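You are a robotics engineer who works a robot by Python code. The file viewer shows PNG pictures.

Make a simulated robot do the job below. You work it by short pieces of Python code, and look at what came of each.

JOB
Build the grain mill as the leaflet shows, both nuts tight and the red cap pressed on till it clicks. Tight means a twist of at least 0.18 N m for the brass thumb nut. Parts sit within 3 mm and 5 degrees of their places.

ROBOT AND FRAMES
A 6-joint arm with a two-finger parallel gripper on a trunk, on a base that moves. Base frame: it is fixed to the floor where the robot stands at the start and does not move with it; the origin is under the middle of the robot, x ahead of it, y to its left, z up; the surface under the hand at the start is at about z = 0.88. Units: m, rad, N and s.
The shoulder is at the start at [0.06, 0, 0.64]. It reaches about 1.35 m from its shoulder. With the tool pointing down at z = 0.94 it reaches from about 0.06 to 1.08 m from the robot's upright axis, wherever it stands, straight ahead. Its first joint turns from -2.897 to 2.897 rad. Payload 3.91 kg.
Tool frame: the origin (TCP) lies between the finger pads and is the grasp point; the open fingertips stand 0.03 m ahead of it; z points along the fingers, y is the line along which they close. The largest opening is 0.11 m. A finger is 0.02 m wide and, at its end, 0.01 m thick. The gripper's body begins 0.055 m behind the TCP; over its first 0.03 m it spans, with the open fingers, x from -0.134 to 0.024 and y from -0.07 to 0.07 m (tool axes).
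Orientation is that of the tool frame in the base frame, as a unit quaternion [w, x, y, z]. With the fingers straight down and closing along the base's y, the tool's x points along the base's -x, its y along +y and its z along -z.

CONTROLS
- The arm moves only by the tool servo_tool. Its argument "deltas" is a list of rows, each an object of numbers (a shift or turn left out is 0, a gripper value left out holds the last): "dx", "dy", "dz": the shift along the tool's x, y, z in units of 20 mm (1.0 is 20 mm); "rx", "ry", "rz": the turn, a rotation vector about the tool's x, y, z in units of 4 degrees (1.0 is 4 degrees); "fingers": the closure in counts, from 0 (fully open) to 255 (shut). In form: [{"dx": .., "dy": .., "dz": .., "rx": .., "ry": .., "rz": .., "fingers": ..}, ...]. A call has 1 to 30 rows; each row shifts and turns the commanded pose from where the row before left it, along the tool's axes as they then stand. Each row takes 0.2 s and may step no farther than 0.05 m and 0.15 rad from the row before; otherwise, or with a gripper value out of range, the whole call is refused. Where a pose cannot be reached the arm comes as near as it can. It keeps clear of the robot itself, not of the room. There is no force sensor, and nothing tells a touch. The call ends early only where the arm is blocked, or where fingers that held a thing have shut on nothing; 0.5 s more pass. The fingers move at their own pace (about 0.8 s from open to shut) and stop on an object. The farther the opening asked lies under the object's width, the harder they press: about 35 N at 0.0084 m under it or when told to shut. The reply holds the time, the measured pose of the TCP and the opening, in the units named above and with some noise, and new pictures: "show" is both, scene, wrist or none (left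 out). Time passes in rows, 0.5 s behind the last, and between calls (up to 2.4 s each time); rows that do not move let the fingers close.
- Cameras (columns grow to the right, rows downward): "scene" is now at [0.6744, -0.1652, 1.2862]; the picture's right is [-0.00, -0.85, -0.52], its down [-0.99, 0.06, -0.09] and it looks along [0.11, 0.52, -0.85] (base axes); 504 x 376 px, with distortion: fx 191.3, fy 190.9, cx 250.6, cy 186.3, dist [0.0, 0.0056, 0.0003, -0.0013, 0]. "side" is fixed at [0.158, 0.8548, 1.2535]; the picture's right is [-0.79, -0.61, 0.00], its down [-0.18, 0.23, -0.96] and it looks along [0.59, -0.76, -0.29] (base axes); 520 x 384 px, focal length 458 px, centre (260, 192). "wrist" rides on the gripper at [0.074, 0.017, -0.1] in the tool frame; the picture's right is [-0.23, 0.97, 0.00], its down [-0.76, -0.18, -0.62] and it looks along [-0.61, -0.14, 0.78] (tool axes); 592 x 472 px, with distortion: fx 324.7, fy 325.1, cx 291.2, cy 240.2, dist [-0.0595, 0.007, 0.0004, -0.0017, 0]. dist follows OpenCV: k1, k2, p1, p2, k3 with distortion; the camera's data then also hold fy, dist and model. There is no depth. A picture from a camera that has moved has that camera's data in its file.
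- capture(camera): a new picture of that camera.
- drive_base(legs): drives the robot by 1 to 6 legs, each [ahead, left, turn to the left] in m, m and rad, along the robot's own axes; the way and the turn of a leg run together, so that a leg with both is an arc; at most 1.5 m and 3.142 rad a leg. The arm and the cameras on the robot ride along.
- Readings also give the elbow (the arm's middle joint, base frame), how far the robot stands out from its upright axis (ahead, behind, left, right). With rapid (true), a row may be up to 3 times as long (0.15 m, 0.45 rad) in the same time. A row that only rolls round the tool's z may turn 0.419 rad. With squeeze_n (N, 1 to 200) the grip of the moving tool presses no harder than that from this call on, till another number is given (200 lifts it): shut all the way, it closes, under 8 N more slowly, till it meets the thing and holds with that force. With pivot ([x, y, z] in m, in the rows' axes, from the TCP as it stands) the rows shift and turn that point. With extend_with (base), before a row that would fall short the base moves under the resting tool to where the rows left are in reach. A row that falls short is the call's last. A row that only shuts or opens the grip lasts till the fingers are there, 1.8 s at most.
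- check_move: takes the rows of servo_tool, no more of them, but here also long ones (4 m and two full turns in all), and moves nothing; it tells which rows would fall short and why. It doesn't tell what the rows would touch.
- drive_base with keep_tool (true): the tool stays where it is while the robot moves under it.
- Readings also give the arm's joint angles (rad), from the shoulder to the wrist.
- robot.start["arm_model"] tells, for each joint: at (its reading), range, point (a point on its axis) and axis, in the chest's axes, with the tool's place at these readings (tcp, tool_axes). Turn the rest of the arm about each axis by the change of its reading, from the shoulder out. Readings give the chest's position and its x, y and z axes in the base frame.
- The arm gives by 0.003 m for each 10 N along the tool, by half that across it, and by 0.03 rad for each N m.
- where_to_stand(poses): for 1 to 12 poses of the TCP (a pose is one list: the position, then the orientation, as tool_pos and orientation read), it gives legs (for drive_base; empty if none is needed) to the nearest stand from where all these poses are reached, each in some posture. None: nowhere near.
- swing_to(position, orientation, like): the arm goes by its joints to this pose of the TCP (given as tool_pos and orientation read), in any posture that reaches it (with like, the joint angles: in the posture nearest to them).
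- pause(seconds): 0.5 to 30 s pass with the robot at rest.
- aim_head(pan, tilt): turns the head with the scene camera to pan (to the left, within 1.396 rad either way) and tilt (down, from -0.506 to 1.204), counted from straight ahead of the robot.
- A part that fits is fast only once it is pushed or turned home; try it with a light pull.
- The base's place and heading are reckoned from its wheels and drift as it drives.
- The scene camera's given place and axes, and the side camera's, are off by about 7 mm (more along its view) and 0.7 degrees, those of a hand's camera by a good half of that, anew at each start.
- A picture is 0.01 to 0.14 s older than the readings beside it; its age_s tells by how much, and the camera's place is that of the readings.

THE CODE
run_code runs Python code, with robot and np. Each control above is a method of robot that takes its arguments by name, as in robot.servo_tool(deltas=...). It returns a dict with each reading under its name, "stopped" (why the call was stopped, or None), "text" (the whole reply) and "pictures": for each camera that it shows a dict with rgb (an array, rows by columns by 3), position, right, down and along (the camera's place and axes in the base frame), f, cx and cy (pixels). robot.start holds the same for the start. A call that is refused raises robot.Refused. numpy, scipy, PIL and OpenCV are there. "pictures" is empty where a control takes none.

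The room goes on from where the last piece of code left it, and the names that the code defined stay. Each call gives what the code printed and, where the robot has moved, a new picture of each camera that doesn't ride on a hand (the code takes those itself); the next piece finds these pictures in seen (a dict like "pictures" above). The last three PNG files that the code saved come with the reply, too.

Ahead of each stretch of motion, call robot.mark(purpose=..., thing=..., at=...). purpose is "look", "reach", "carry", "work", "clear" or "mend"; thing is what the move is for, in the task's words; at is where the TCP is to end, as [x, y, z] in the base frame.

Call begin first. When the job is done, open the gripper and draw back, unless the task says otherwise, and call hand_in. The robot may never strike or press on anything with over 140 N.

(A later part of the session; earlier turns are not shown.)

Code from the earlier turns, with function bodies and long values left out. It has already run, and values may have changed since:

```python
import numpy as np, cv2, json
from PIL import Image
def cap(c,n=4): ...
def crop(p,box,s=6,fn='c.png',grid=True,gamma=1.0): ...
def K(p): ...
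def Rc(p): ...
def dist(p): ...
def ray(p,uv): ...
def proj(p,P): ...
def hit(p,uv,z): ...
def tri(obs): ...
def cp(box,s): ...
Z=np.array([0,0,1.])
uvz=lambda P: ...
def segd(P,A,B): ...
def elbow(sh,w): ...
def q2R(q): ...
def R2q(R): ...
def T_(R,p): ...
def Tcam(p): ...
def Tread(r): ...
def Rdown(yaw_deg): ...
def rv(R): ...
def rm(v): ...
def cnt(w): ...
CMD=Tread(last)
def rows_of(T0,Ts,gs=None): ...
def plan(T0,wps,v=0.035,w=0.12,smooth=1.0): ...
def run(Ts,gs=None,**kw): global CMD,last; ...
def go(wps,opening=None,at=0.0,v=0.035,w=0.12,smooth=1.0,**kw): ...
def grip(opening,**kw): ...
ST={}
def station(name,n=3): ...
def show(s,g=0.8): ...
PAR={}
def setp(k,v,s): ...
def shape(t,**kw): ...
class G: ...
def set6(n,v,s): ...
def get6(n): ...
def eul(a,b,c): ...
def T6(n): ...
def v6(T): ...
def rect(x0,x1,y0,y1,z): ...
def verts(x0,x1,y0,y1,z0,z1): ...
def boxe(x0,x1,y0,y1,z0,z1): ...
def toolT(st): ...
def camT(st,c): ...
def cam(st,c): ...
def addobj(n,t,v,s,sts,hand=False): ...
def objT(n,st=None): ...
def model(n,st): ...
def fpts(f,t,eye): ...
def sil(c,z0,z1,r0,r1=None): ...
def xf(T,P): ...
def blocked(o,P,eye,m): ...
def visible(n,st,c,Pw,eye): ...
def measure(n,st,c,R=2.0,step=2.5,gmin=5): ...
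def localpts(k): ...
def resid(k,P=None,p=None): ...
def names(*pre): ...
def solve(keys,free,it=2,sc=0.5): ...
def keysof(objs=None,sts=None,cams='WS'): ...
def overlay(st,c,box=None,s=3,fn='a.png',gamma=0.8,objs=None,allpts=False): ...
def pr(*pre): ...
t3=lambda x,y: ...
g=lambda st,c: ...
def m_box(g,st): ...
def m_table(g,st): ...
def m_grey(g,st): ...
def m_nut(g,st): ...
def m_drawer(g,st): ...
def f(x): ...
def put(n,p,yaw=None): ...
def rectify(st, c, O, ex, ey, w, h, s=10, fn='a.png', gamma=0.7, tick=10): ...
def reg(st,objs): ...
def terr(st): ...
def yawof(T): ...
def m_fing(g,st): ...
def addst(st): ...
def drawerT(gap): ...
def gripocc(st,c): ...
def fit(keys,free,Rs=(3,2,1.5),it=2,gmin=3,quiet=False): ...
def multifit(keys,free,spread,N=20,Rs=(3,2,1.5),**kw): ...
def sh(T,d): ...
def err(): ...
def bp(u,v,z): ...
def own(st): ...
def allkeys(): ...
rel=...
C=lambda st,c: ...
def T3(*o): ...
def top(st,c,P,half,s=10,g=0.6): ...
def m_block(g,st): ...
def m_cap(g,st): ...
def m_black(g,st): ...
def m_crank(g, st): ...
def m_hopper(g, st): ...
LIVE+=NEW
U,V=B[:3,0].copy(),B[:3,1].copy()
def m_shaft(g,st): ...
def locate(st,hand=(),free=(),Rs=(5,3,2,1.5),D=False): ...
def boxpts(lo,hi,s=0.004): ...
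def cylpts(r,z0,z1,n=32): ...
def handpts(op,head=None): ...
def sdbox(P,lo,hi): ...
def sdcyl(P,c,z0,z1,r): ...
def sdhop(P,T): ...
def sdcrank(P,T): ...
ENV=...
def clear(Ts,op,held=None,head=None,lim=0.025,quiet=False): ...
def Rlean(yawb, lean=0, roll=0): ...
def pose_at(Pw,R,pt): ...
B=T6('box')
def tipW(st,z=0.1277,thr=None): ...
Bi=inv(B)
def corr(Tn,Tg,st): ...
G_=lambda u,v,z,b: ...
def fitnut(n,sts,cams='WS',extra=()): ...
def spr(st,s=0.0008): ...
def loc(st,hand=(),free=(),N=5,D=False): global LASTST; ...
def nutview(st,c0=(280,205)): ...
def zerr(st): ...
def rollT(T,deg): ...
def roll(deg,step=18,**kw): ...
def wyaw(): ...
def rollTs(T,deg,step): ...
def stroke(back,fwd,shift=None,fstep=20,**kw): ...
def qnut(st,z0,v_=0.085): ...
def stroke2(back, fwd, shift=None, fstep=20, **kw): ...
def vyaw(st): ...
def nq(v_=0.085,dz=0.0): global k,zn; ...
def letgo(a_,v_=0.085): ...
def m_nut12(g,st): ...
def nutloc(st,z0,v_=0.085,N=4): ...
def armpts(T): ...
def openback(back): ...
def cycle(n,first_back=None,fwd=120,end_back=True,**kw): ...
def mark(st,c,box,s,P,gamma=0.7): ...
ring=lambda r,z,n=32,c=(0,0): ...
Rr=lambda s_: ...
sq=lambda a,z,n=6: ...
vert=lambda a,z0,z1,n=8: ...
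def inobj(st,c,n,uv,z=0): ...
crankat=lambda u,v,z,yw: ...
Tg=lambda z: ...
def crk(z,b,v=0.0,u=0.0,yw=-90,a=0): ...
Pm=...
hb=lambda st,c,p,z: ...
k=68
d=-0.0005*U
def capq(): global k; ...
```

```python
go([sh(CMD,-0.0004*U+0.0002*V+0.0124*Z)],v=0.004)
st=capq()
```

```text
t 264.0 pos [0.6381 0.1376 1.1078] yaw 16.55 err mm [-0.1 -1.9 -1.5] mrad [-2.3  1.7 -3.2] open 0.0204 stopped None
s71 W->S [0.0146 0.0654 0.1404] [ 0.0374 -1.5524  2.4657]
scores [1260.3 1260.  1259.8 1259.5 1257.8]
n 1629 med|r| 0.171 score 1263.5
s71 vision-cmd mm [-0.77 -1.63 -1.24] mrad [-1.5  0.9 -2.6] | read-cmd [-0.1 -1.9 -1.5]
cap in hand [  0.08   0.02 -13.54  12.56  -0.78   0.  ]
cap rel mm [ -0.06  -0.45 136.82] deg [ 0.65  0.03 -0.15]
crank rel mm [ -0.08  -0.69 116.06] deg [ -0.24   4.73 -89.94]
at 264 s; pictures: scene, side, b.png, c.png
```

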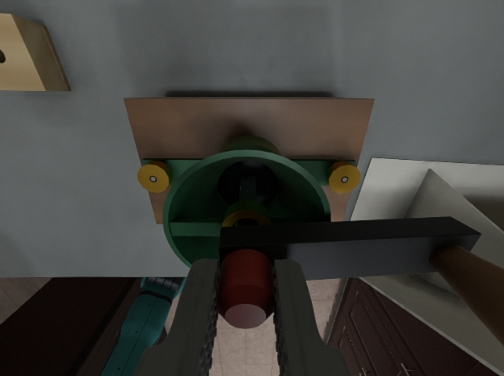

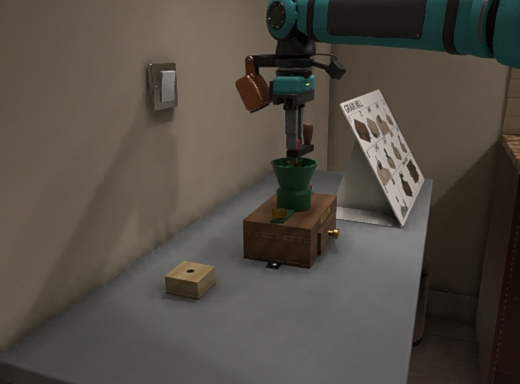

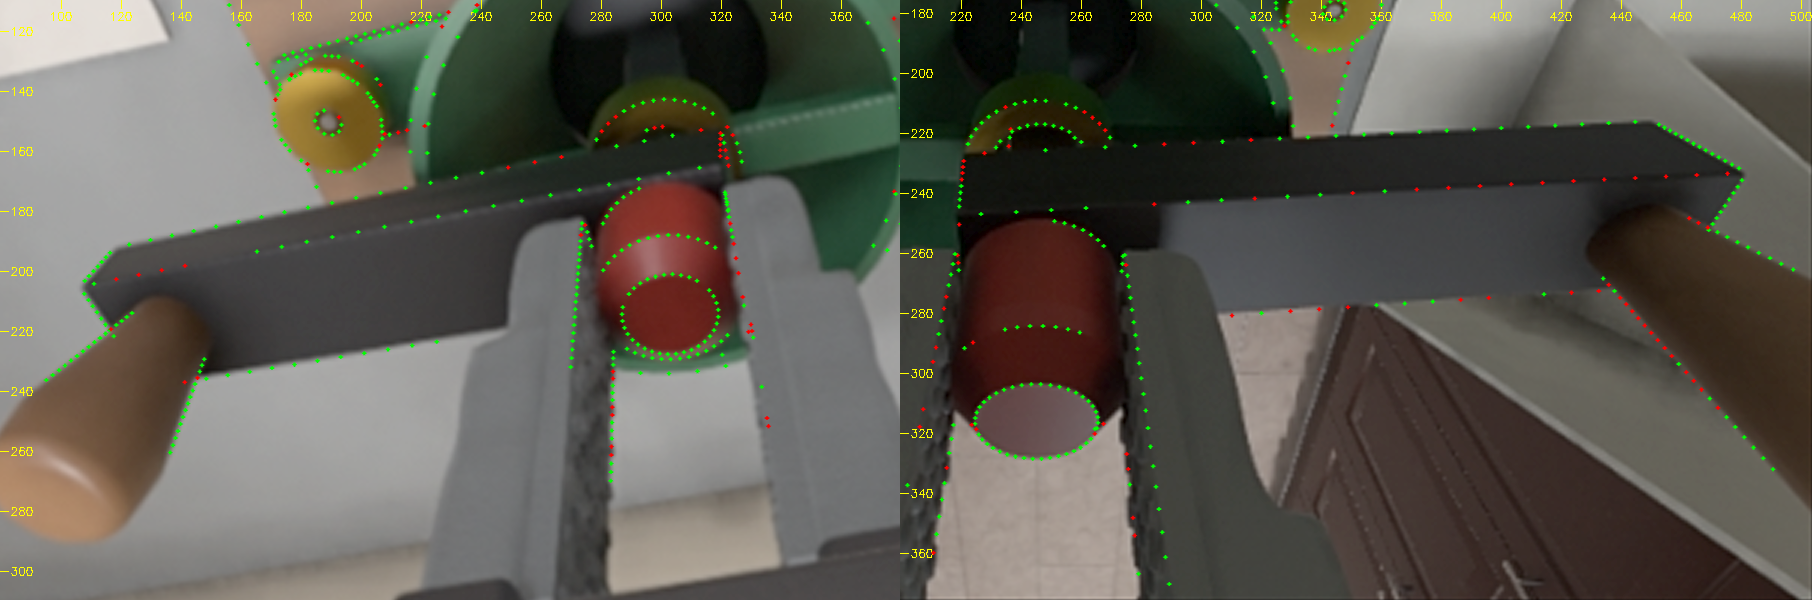

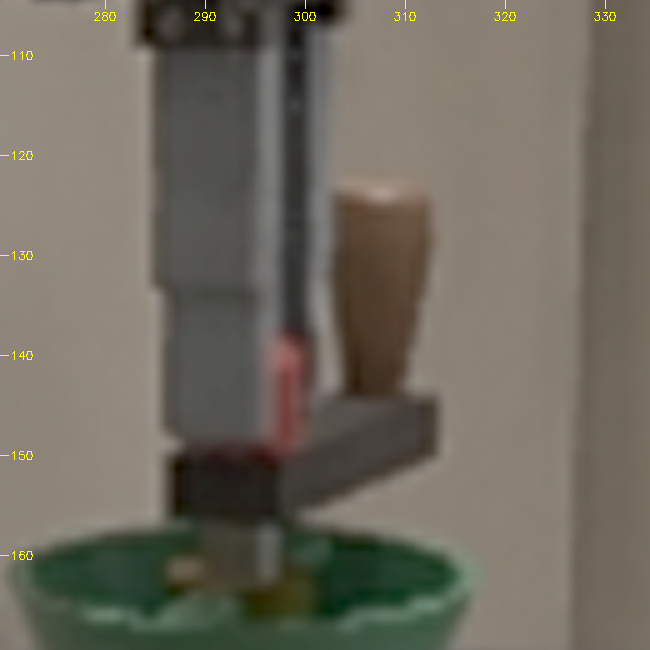

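```python
run([sh(CMD,0.001*Z),sh(CMD,0.002*Z)])
st=capq()
```

```text
t 264.6 pos [0.6383 0.1378 1.1096] yaw 16.55 err mm [ 0.1 -1.7 -1.7] mrad [-2.3  1.7 -3.2] open 0.0204 stopped None
s72 W->S [0.0157 0.0647 0.1406] [ 0.0379 -1.5516  2.4647]
scores [1120.2 1120.  1117.7 1116.8 1087. ]
n 1534 med|r| 0.196 score 1126.6
s72 vision-cmd mm [-0.83 -1.69 -0.99] mrad [-1.7  1.4 -2.7] | read-cmd [ 0.1 -1.7 -1.7]
cap in hand [  0.75  -0.11 -14.65   8.06  -2.76   0.  ]
cap rel mm [  0.52  -0.62 137.96] deg [ 0.39 -0.06 -0.16]
crank rel mm [  0.46  -0.6  117.31] deg [  0.42   4.88 -90.16]
at 265 s; pictures: scene, side, b.png, c.png
```

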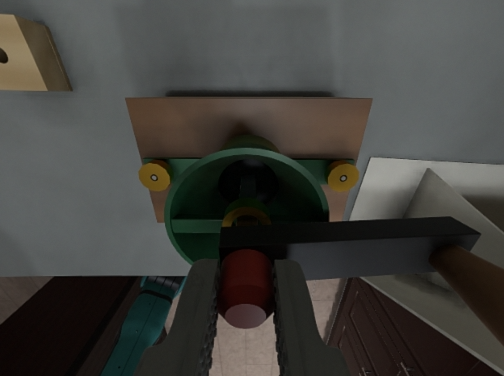

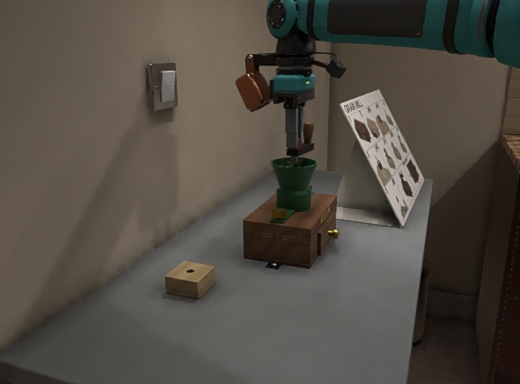

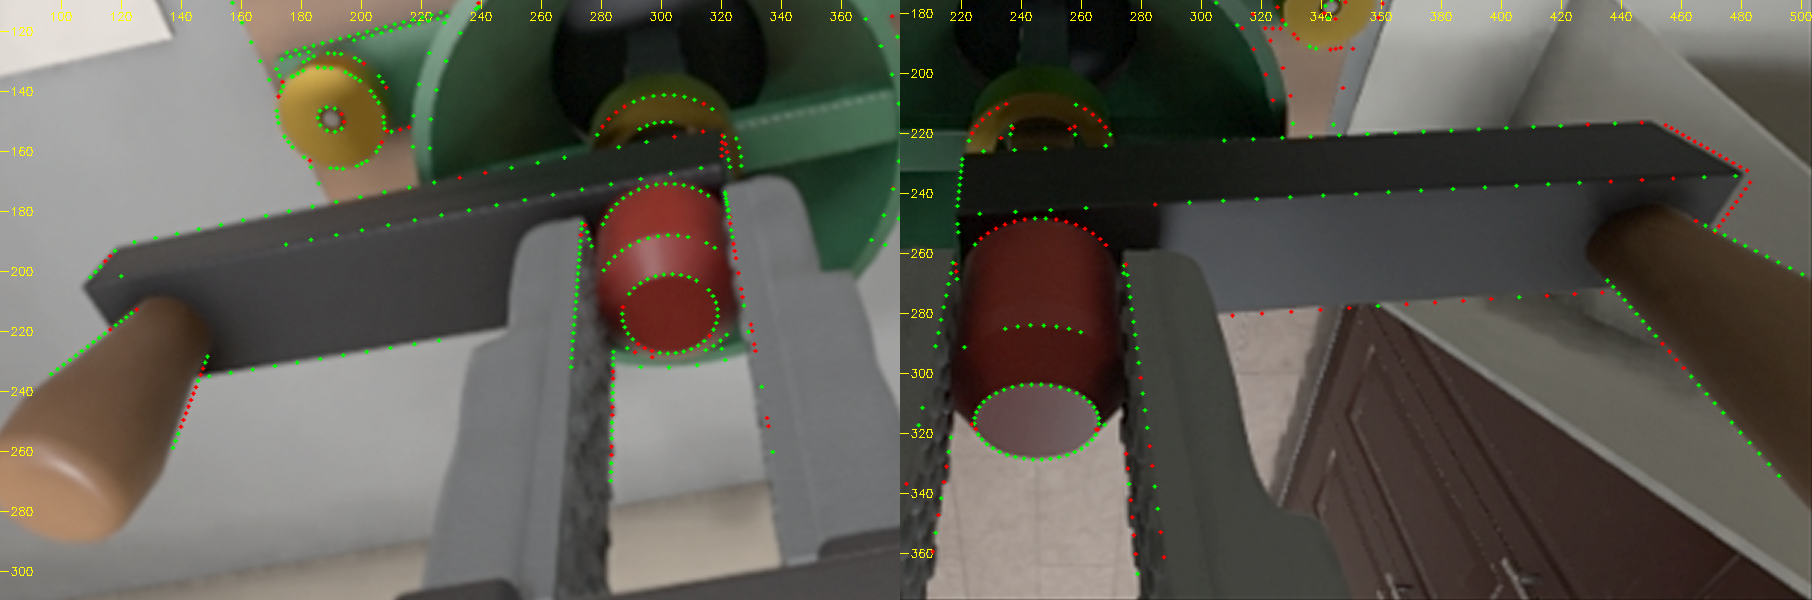

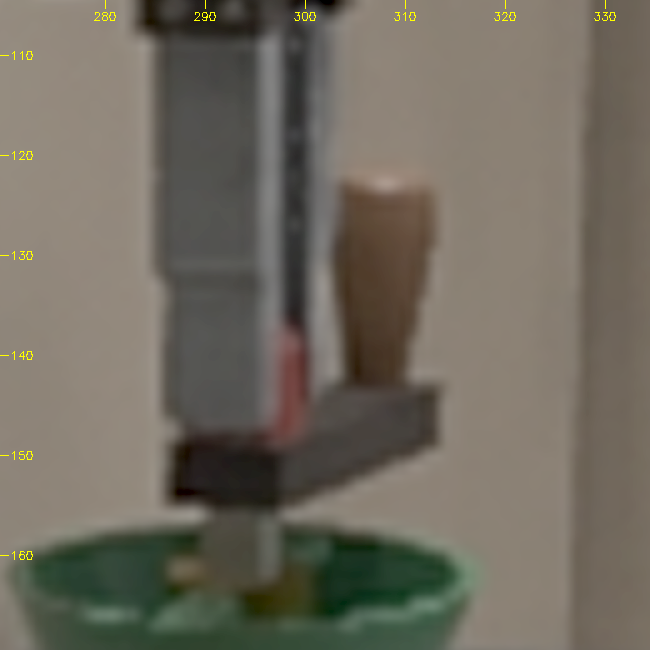

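```python
run([sh(CMD,-0.0015*Z),sh(CMD,-0.003*Z),sh(CMD,-0.0042*Z)])
Tend=sh(CMD,0.06*Z)
robot.mark(purpose="clear",thing="red cap",at=Tend[:3,3].tolist())
grip(0.05)
go([Tend],v=0.02)
st='s73'; k=74
keep={k_:PAR[k_] for k_ in PAR if k_.startswith('cap:')}
addobj('cap2','cap',[*bp(0,-0.001,0.1367),0,0,0],[0.001,0.001,0.001,0.02,0.02,0],[])
for k_,v_ in keep.items(): setp(k_,v_,0.0002)
LIVE.append('cap2')
for c_,v_,s_ in zip('xyzabc',v6(crk(0.116,4.8,-0.001,0,-89.9)),[0.001,0.001,0.001,0.02,0.02,0.02]): setp('crank2.'+c_,v_,s_)
s=loc(st,free=['cap2','crank2'])
rel(T6('cap2')); rel(T6('crank2'))
overlay(st,'S',(100,50,450,330),4,'a.png',0.7); overlay(st,'W',(100,0,480,280),4,'b.png',0.6)
crop(ST[st]['D'],(225,90,365,285),6,'c.png',gamma=0.6);
```

```text
t 265.3 pos [0.6376 0.1366 1.1081] yaw 16.55 err mm [-0.6 -2.9  1. ] mrad [-2.3  1.7 -3.2] open 0.0204 stopped None
t 266.1 pos [0.6373 0.1367 1.1078] yaw 16.55 err mm [-0.9 -2.8  0.7] mrad [-2.3  1.7 -3.2] open 0.0504 stopped None
t 267.7 pos [0.6375 0.137  1.1672] yaw 16.55 err mm [-0.7 -2.5  0.1] mrad [-2.  -0.3 -3.2] open 0.0504 stopped None
s73 W->S [0.015  0.0662 0.1402] [ 0.0369 -1.5509  2.4655]
scores [1321.9 1319.3 1318.3 1317.2 1172.4]
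n 1695 med|r| 0.139 score 1328.8
s73 vision-cmd mm [-0.3  -1.93  0.3 ] mrad [-1.3  1.1 -2.5] | read-cmd [-0.7 -2.5  0.1]
rel mm [ -0.16  -1.04 136.73] deg [  0.72   0.31 -16.74]
rel mm [ -0.11  -1.02 116.14] deg [  0.08   5.12 -89.95]
at 268 s; pictures: scene, side, a.png, b.png, c.png
```

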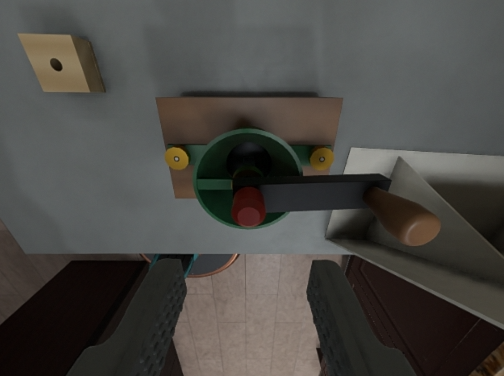

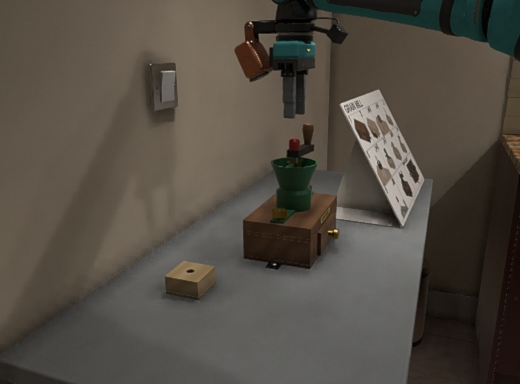

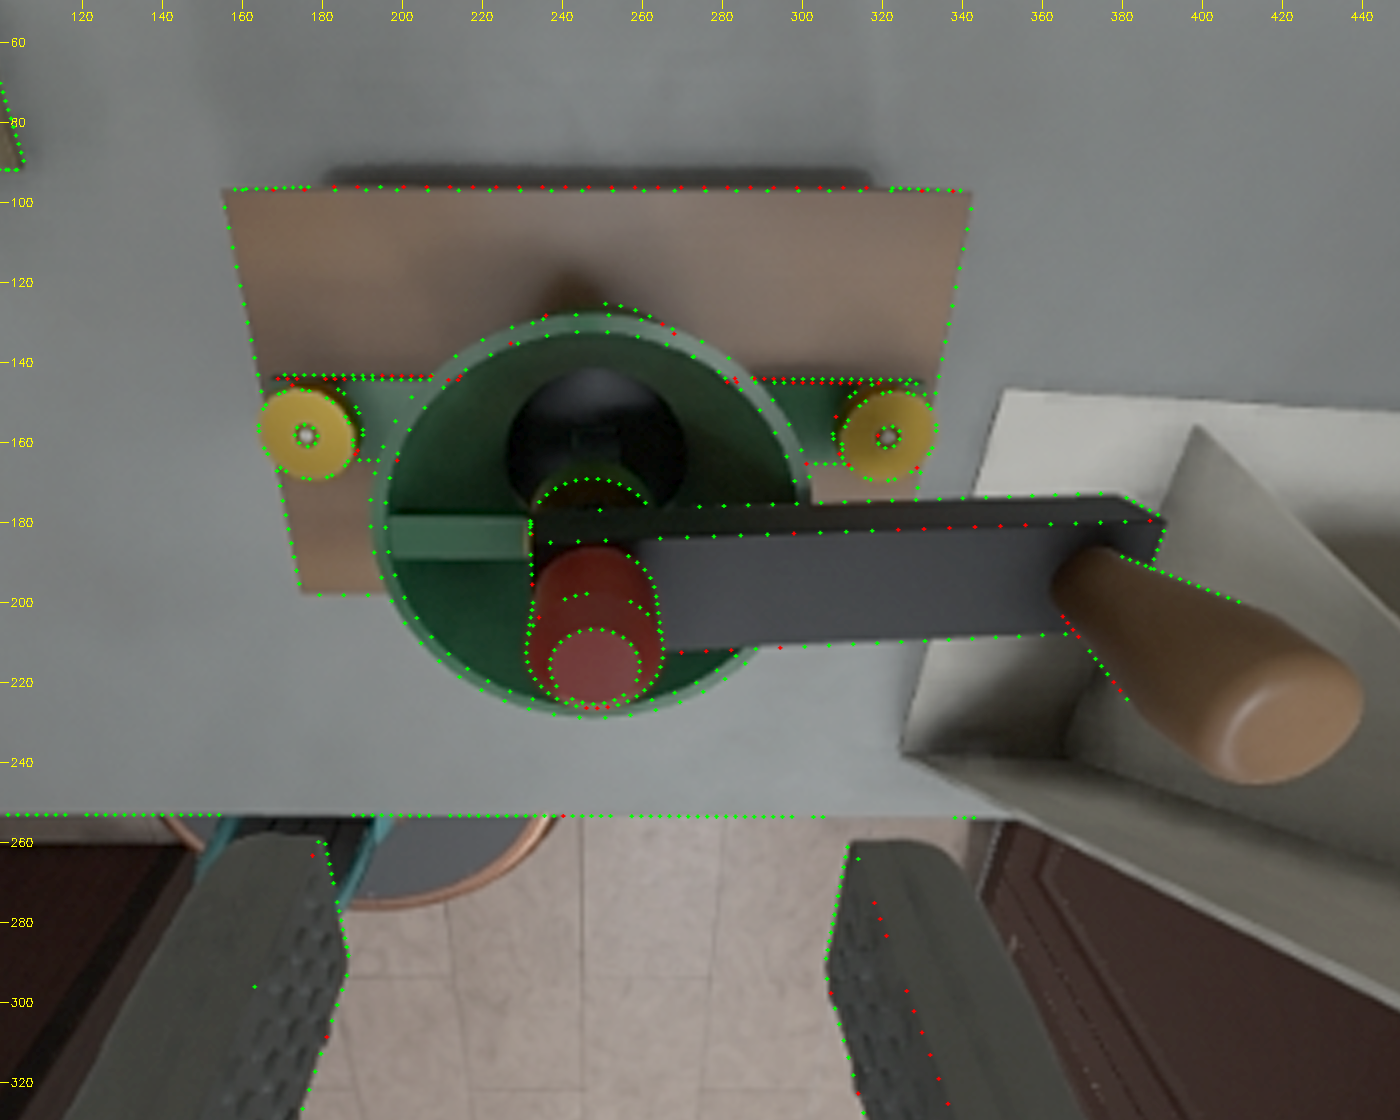

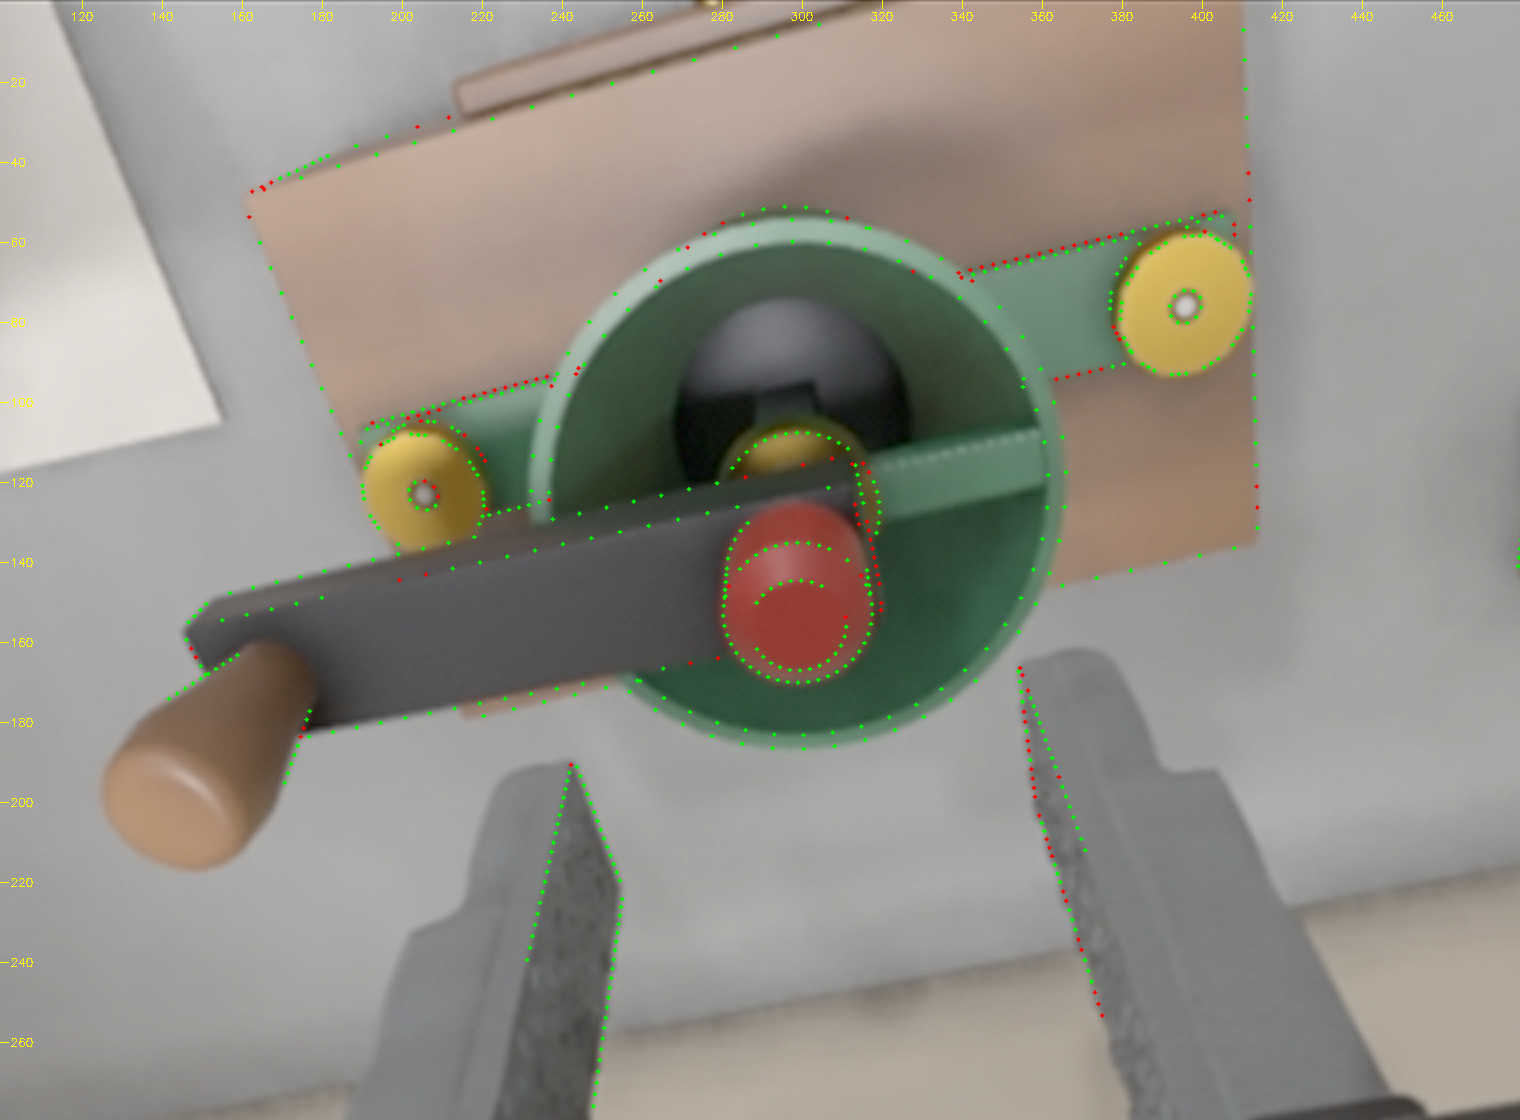

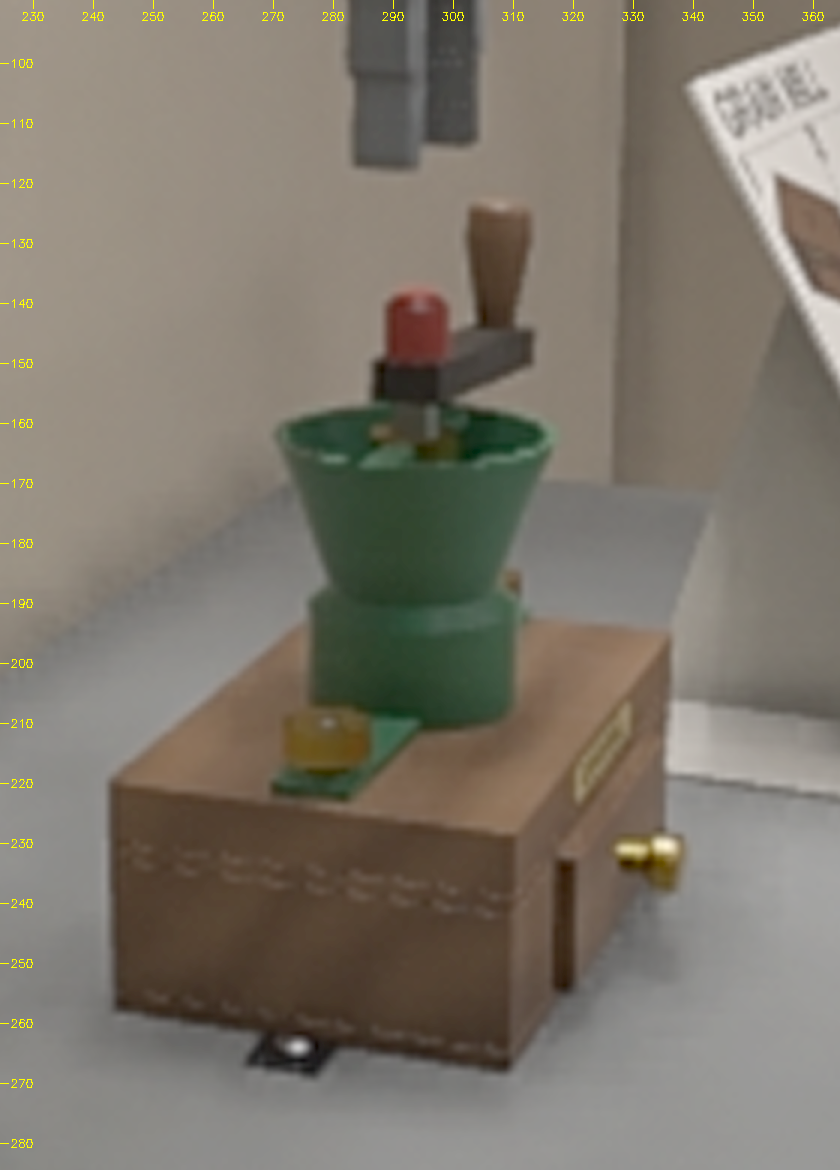

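```python
import contextlib, io
def refit(n,sts,cams,free,sig,quiet=True):
    for c_,s_ in zip('xyzabc',sig): setp(n+'.'+c_,PAR[n+'.'+c_],s_)
    return fit(keysof([n],sts,cams),names(n)+free,Rs=(2,1.5,1.0),quiet=quiet,it=4)
P0={k_:PAR[k_] for k_ in PAR if k_.startswith(('crank2.','crank:'))}
for cams in ('WS','W','S'):
    PAR.update(P0); refit('crank2',['s73'],cams,[],[0.001,0.001,0.001,0.03,0.03,0.03]); print(cams,end=' '); rel(T6('crank2'))
PAR.update(P0)
dims=['crank:e','crank:L','crank:w','crank:h','crank:k','crank:r0','crank:r1']
for k_ in dims: setp(k_,PAR[k_],0.0007)
refit('crank2',['s73'],'WS',dims,[0.001,0.001,0.001,0.03,0.03,0.03]); rel(T6('crank2')); print({k_:round(1000*PAR[k_],2) for k_ in dims})
for n_ in ('nutL','nutR'):
    refit(n_,['s73','s66','s67'],'WS',[],[0.001,0.001,0.001,0,0,0.05]); print(n_,end=' '); rel(T6(n_))
print('B tilt',np.degrees(rv(B[:3,:3])))
# side camera: knob top row, level (s62, held) against now
Dn=cap('side',12)
def prof(im,c0,c1,r0,r1): return im['rgb'][r0:r1,c0:c1].astype(float).mean(1)
for nm,im,r0 in (('s62',ST['s62']['D'],115),('s63',ST['s63']['D'],115),('s64',ST['s64']['D'],118),('s67',ST['s67']['D'],118),('now',Dn,118)):
    p=prof(im,304,306,r0,r0+12); print(nm,r0,np.round(p[:,2]).astype(int))
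Pq=xf(T6('crank2'),Pm); ST['s73']['D']['rgb']=Dn['rgb']
Image.fromarray(np.hstack([mark('s73','D',(280,112,320,165),16,Pq,0.6),mark('s62','D',(280,112,320,165),16,xf(crk(0.1156,0),Pm),0.6)])).save('c.png')
```

```text
WS rel mm [ -0.11  -1.01 116.14] deg [  0.08   5.12 -89.95]
W rel mm [ -0.15  -0.67 116.32] deg [ -0.01   4.64 -90.14]
S rel mm [ -0.14  -0.92 116.38] deg [  0.41   5.15 -89.82]
rel mm [ -0.16  -1.04 116.01] deg [  0.05   5.02 -89.91]
{'crank:e': np.float64(11.65), 'crank:L': np.float64(104.95), 'crank:w': np.float64(11.78), 'crank:h': np.float64(13.79), 'crank:k': np.float64(92.0), 'crank:r0': np.float64(7.1), 'crank:r1': np.float64(11.31)}
nutL rel mm [ 0.07 84.99 20.43] deg [ 0.    0.   20.41]
nutR rel mm [ -0.01 -84.79  20.57] deg [ 0.    0.   12.65]
B tilt [ 0.      0.     16.7405]
s62 115 [70 68 72 74 71 36 15 16 18 20 19 20]
s63 115 [79 72 78 79 80 62 22 10 14 18 17 16]
s64 118 [76 75 75 75 78 74 26  0  4  6  6  6]
s67 118 [75 74 74 74 74 72 51 26 20 20 18 18]
now 118 [76 76 74 74 74 74 48 22 19 19 18 17]
at 268 s; pictures: c.png
```

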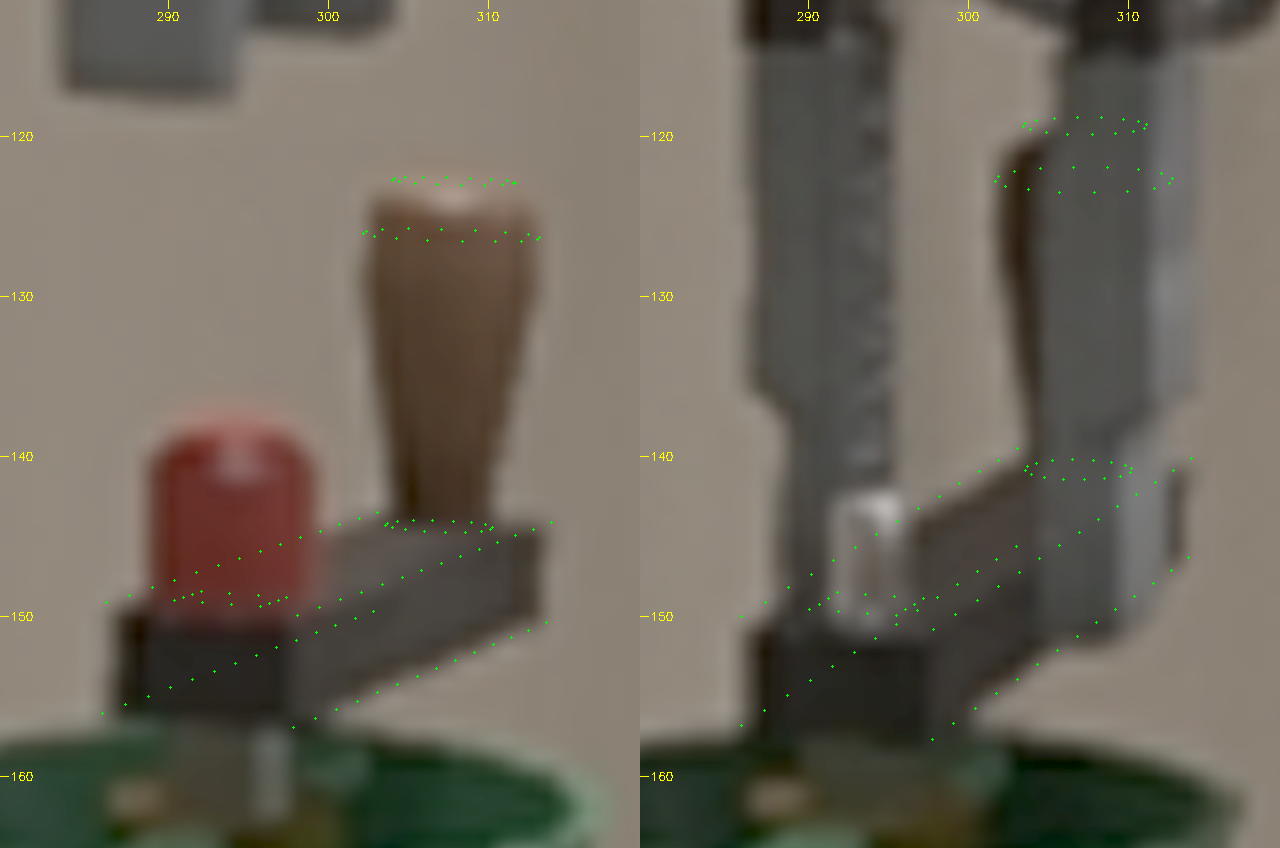

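```python
ENV['cap']=lambda P:sdcyl(P,np.array([0,-0.001]),0.116,0.137,0.011)
Tend=sh(CMD,0.08*Z-0.09*U+0.04*V)
res=clear(plan(CMD,[Tend],0.03),0.11,lim=0.05)
if min(d for d,i in res.values())>0.012:
    robot.mark(purpose="clear",thing="grain mill",at=Tend[:3,3].tolist())
    run(*(lambda Ts:(Ts,[0.0]+[None]*(len(Ts)-1)))(plan(CMD,[Tend],0.03)))
st='s74'; k=75; s=loc(st)
for n_,sg in (('crank2',[0.001,0.001,0.001,0.03,0.03,0.03]),('cap2',[0.001,0.001,0.001,0.02,0.02,0]),('hopper2',[0.001,0.001,0.001,0.01,0.01,0.02]),('nutL',[0.001,0.001,0.001,0,0,0.05]),('nutR',[0.001,0.001,0.001,0,0,0.05]),('block',[0.002,0.002,0.0003,0,0,0.05])):
    refit(n_,[st,'s73'],'WS',[],sg); print(n_,end=' '); rel(T6(n_))
print('drawer',end=' '); rel(T6('drawer2'))
overlay(st,'S',(0,0,504,376),3,'a.png',0.7); overlay(st,'W',(100,0,480,300),4,'b.png',0.6)
A0=robot.start['pictures']['side']['rgb'] if 'side' in robot.start['pictures'] else np.array(Image.open('side0.png').convert('RGB').resize((520,384)))
Image.fromarray(np.hstack([A0,ST[st]['D']['rgb'].astype(np.uint8)])).resize((2080,768),Image.BICUBIC).save('c.png')
```

```text
fing-crank 41.7@0 of 7
t 269.5 pos [0.5406 0.1497 1.2469] yaw 16.55 err mm [ 0.1 -2.2 -0.2] mrad [-0.3  2.  -3.2] open 0.1097 stopped None
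s74 W->S [0.0149 0.0656 0.1401] [ 0.0373 -1.5539  2.4657]
scores [1074.8 1074.8 1074.8 1049.  1048.9]
n 1399 med|r| 0.146 score 1081.8
s74 vision-cmd mm [-0.06 -1.4  -0.01] mrad [-0.4  2.9 -2.8] | read-cmd [ 0.1 -2.2 -0.2]
crank2 rel mm [ -0.26  -1.03 115.93] deg [  0.11   4.96 -89.84]
cap2 rel mm [ -0.16  -1.05 136.74] deg [  0.86   0.29 -16.74]
hopper2 rel mm [-0.24  0.33  0.42] deg [ 0.09  0.07 -0.29]
nutL rel mm [ 0.08 85.04 20.32] deg [ 0.    0.   19.98]
nutR rel mm [ -0.08 -84.7   20.8 ] deg [ 0.    0.   12.29]
block rel mm [ 99.92 239.95 -45.99] deg [0.   0.   0.07]
drawer rel mm [-64.69   0.42 -29.48] deg [ 0.    0.   -0.06]
at 270 s; pictures: scene, side, a.png, b.png
```

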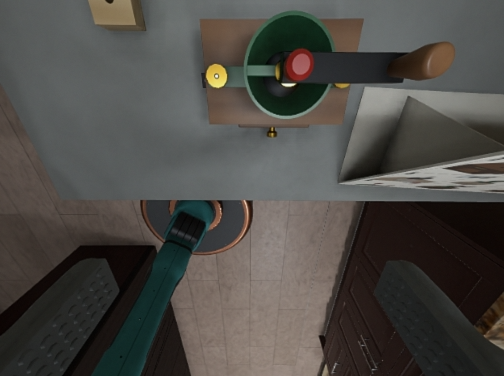

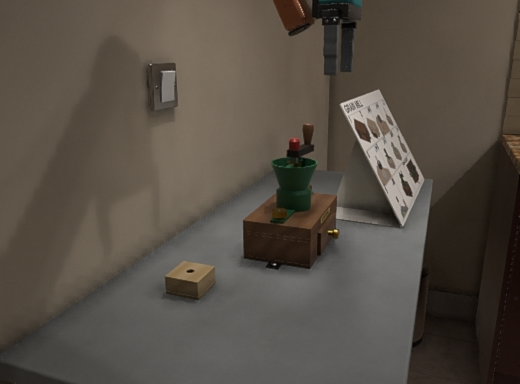

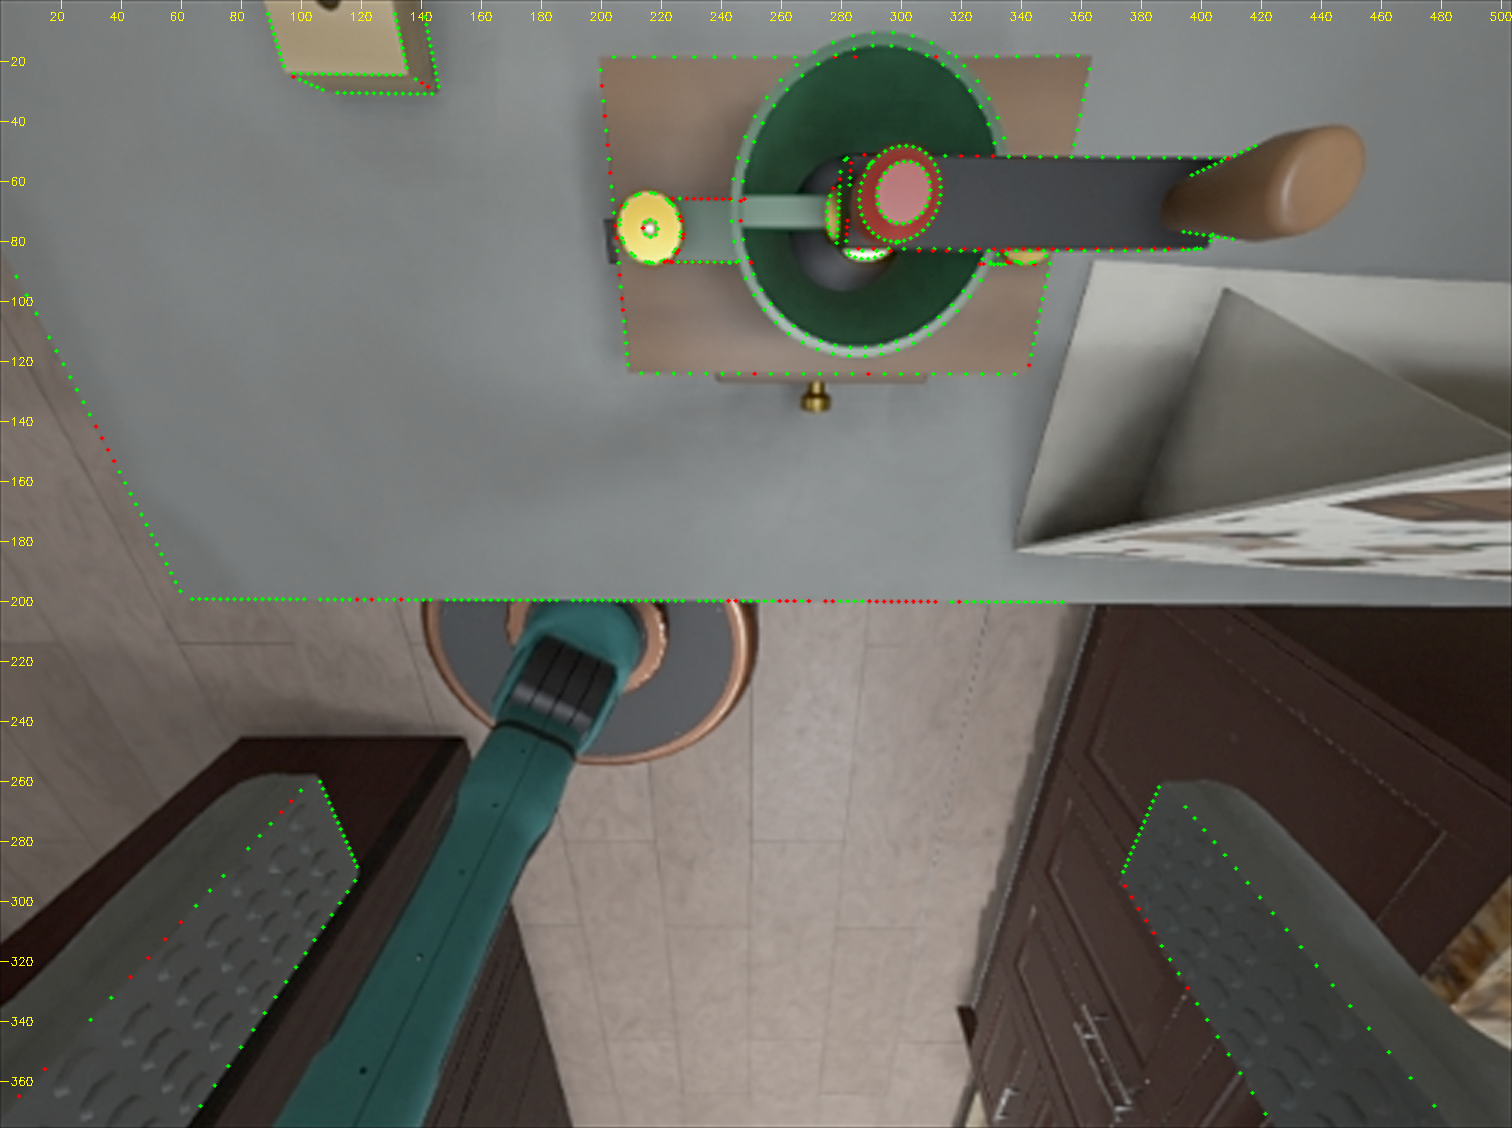

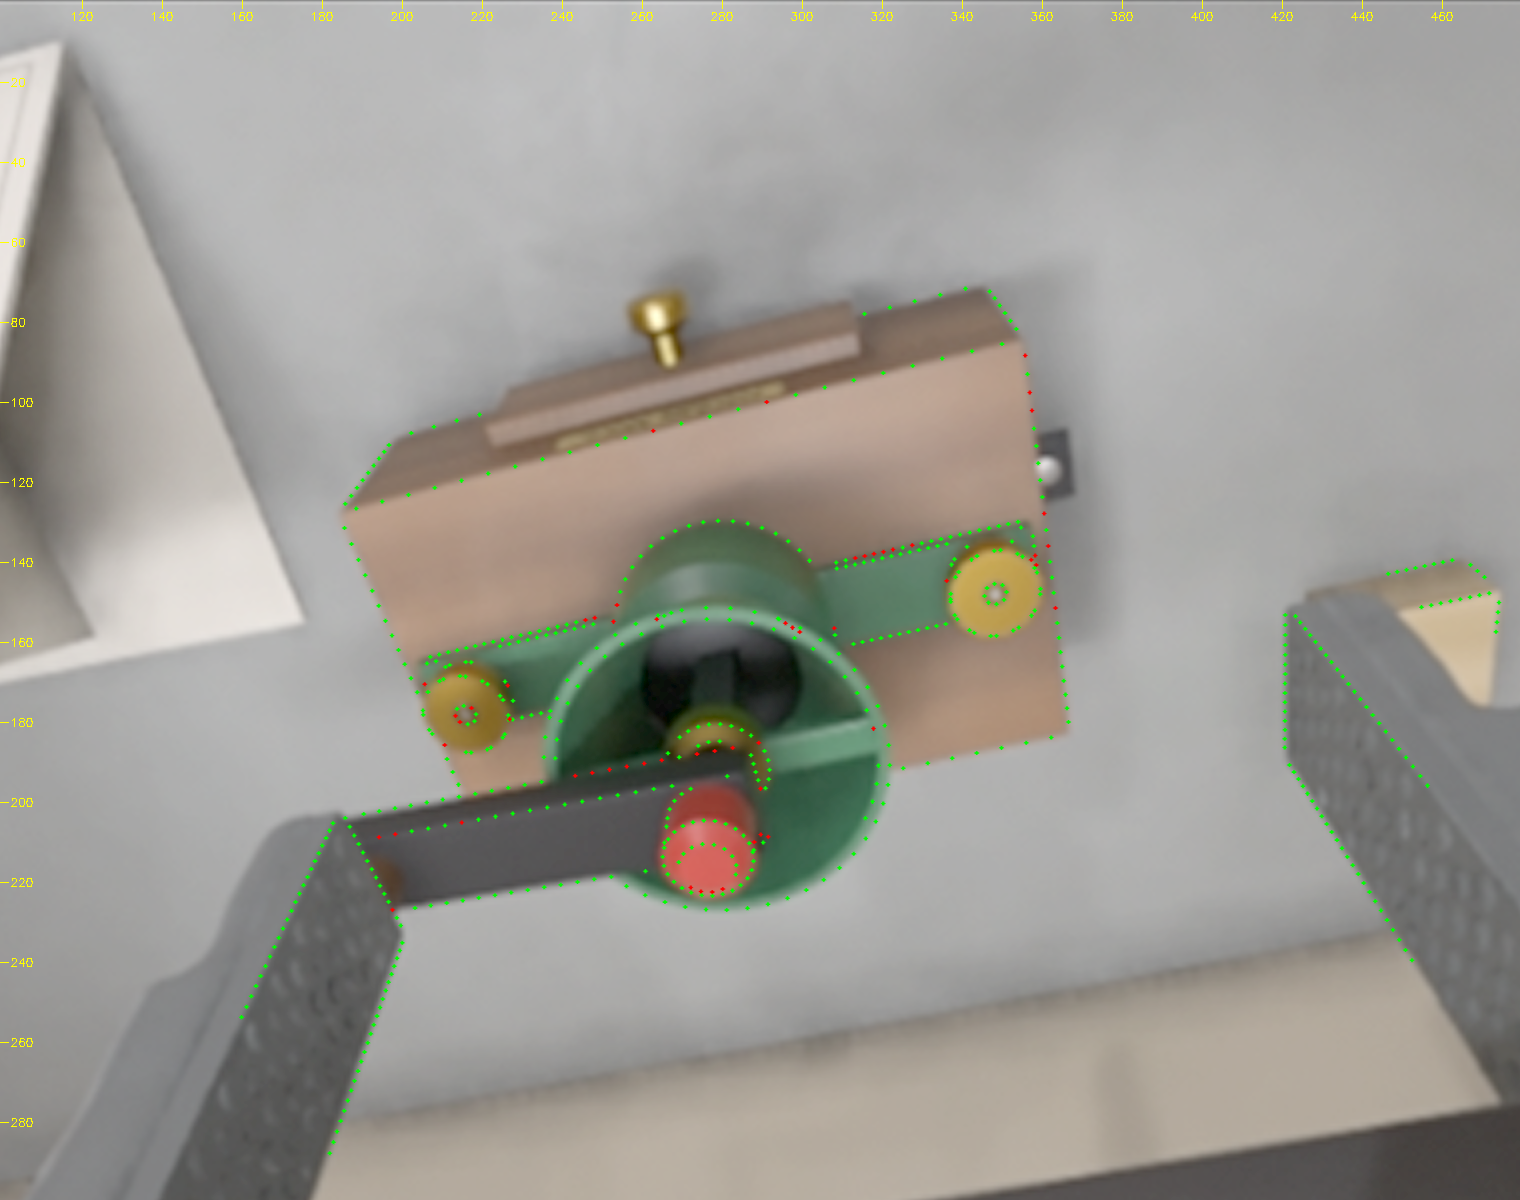

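```python
Image.fromarray(np.hstack([crop(ST[st_]['S'],(231,279,263,311),10,None,gamma=g_) for st_,g_ in [('s45',1),('s55',1),('s54',0.6),('s56',0.6),('s57',0.6)]])).save('a.png')
A0=ST[sorted(ST,key=lambda s_:int(''.join(c for c in s_ if c.isdigit()) or 0))[0]]['D']['rgb'].astype(np.uint8); A1=ST['s74']['D']['rgb'].astype(np.uint8)
Image.fromarray(np.hstack([A0,A1])).resize((1560,576),Image.BICUBIC).save('c.png')
print('drawer top back edge',hb('s74','W',(223,111.3),-0.0295),hb('s74','W',(314.5,88),-0.0295),'front',hb('s74','W',(221,106),-0.0295),hb('s74','W',(313.5,82.5),-0.0295))
print({k_:round(1000*float(v_),2) for k_,v_ in PAR.items() if k_.startswith(('box:','drawer:'))})
for n_ in ('nutL','nutR'):
    refit(n_,['s66','s67','s68','s69','s70','s71'],'WS',[],[0.001,0.001,0.001,0,0,0.05]); print(n_,end=' '); rel(T6(n_))
Image.fromarray(np.hstack([crop(ST['s70']['S'],(133,158,173,198),10,None,gamma=0.8),crop(ST['s70']['S'],(324,159,364,199),10,None,gamma=0.8),crop(ST['s74']['W'],(205,65,325,125),6,None,gamma=0.7)[:360].repeat(1,0) if 0 else np.zeros((400,1,3),np.uint8)])).save('b.png')
```

```text
drawer top back edge [-64.7  -59.27 -29.5 ] [-64.41  59.51 -29.5 ] front [-71.55 -59.38 -29.5 ] [-70.93  59.59 -29.5 ]
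{'box:hu': 64.95, 'box:hv': 104.96, 'box:h': 77.54, 'box:zb': 0.35, 'box:rb': 8.62, 'box:ri': 6.32, 'box:s0': -29.03, 'box:s1': -22.99, 'box:sw': 10.01, 'box:ow': 54.27, 'box:o0': -71.28, 'box:o1': -25.29, 'box:pd': 19.12, 'box:ph': 8.06, 'box:pr': 1.86, 'box:sd': 84.95, 'box:sh': 18.69, 'box:sr': 2.98, 'drawer:L': 113.77, 'drawer:w': 52.33, 'drawer:tw': 3.59, 'drawer:t0': 3.35, 'drawer:h': 41.53, 'drawer:pt': 8.79, 'drawer:pw': 59.26, 'drawer:pb': 41.04, 'drawer:pu': 4.81}
nutL rel mm [ 0.07 84.99 20.5 ] deg [ 0.    0.   20.48]
nutR rel mm [ -0.   -84.79  20.61] deg [ 0.    0.   12.75]
at 270 s; pictures: a.png, c.png, b.png
```

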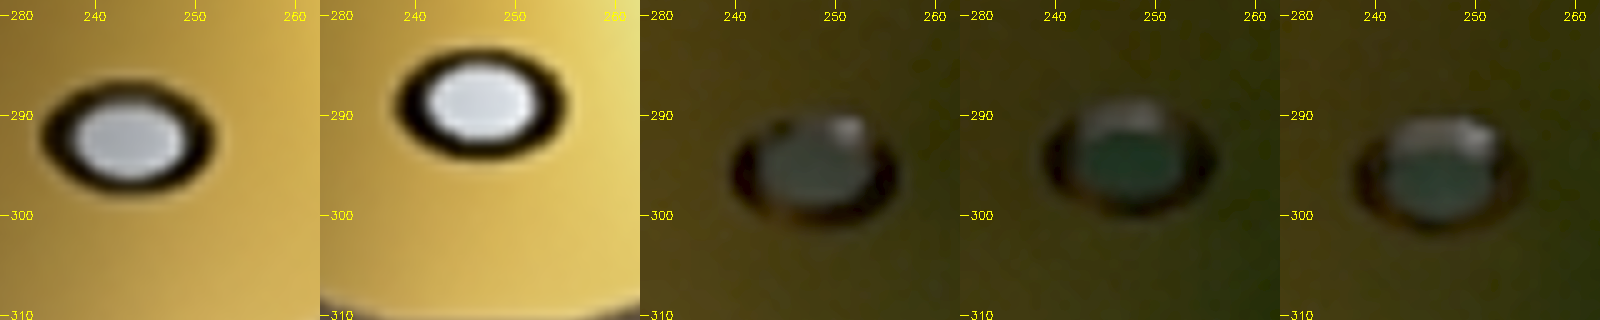

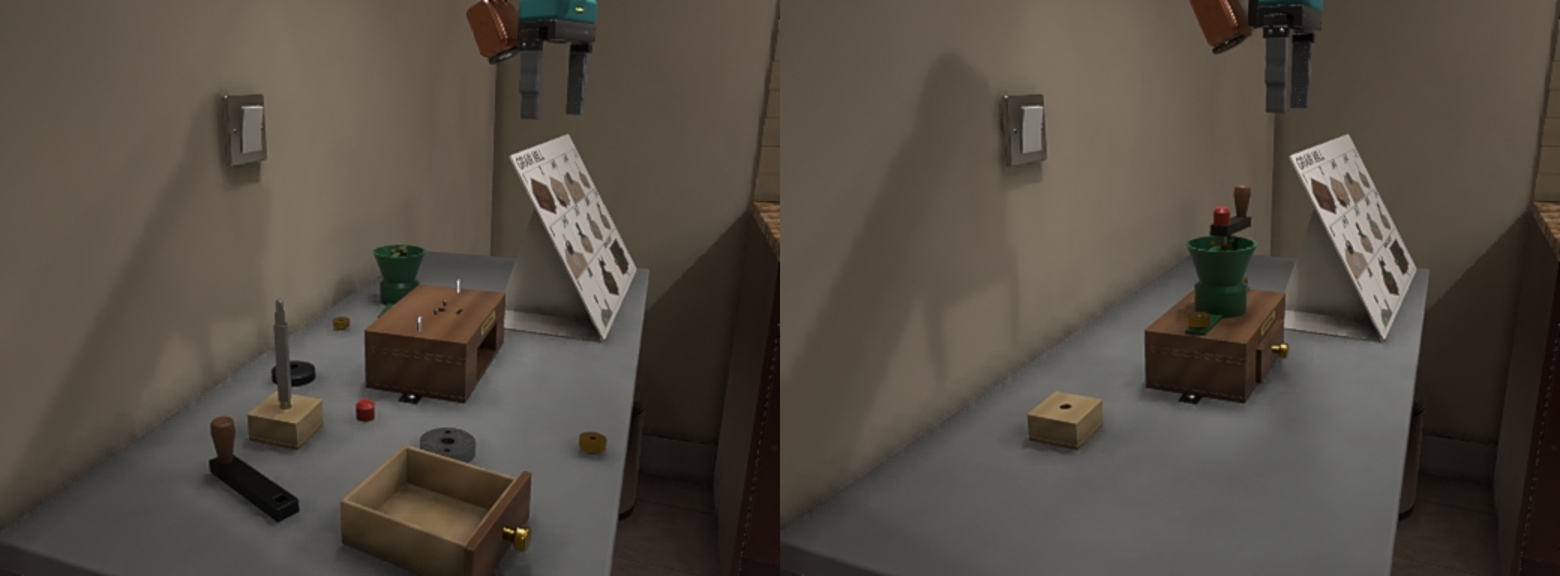

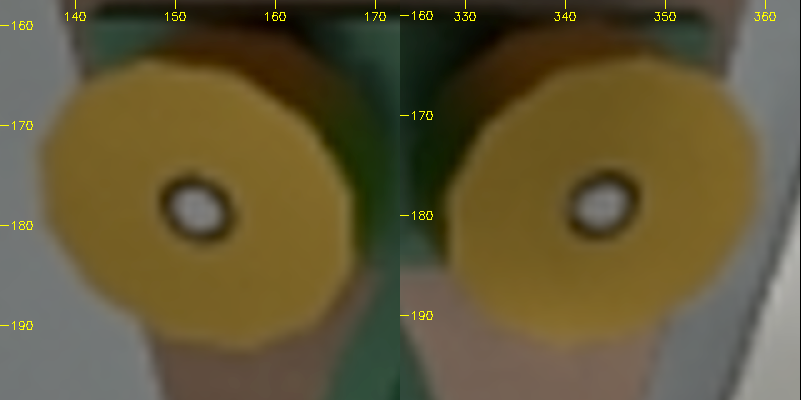

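Request:
hand_in()

```text
Handed in.
```

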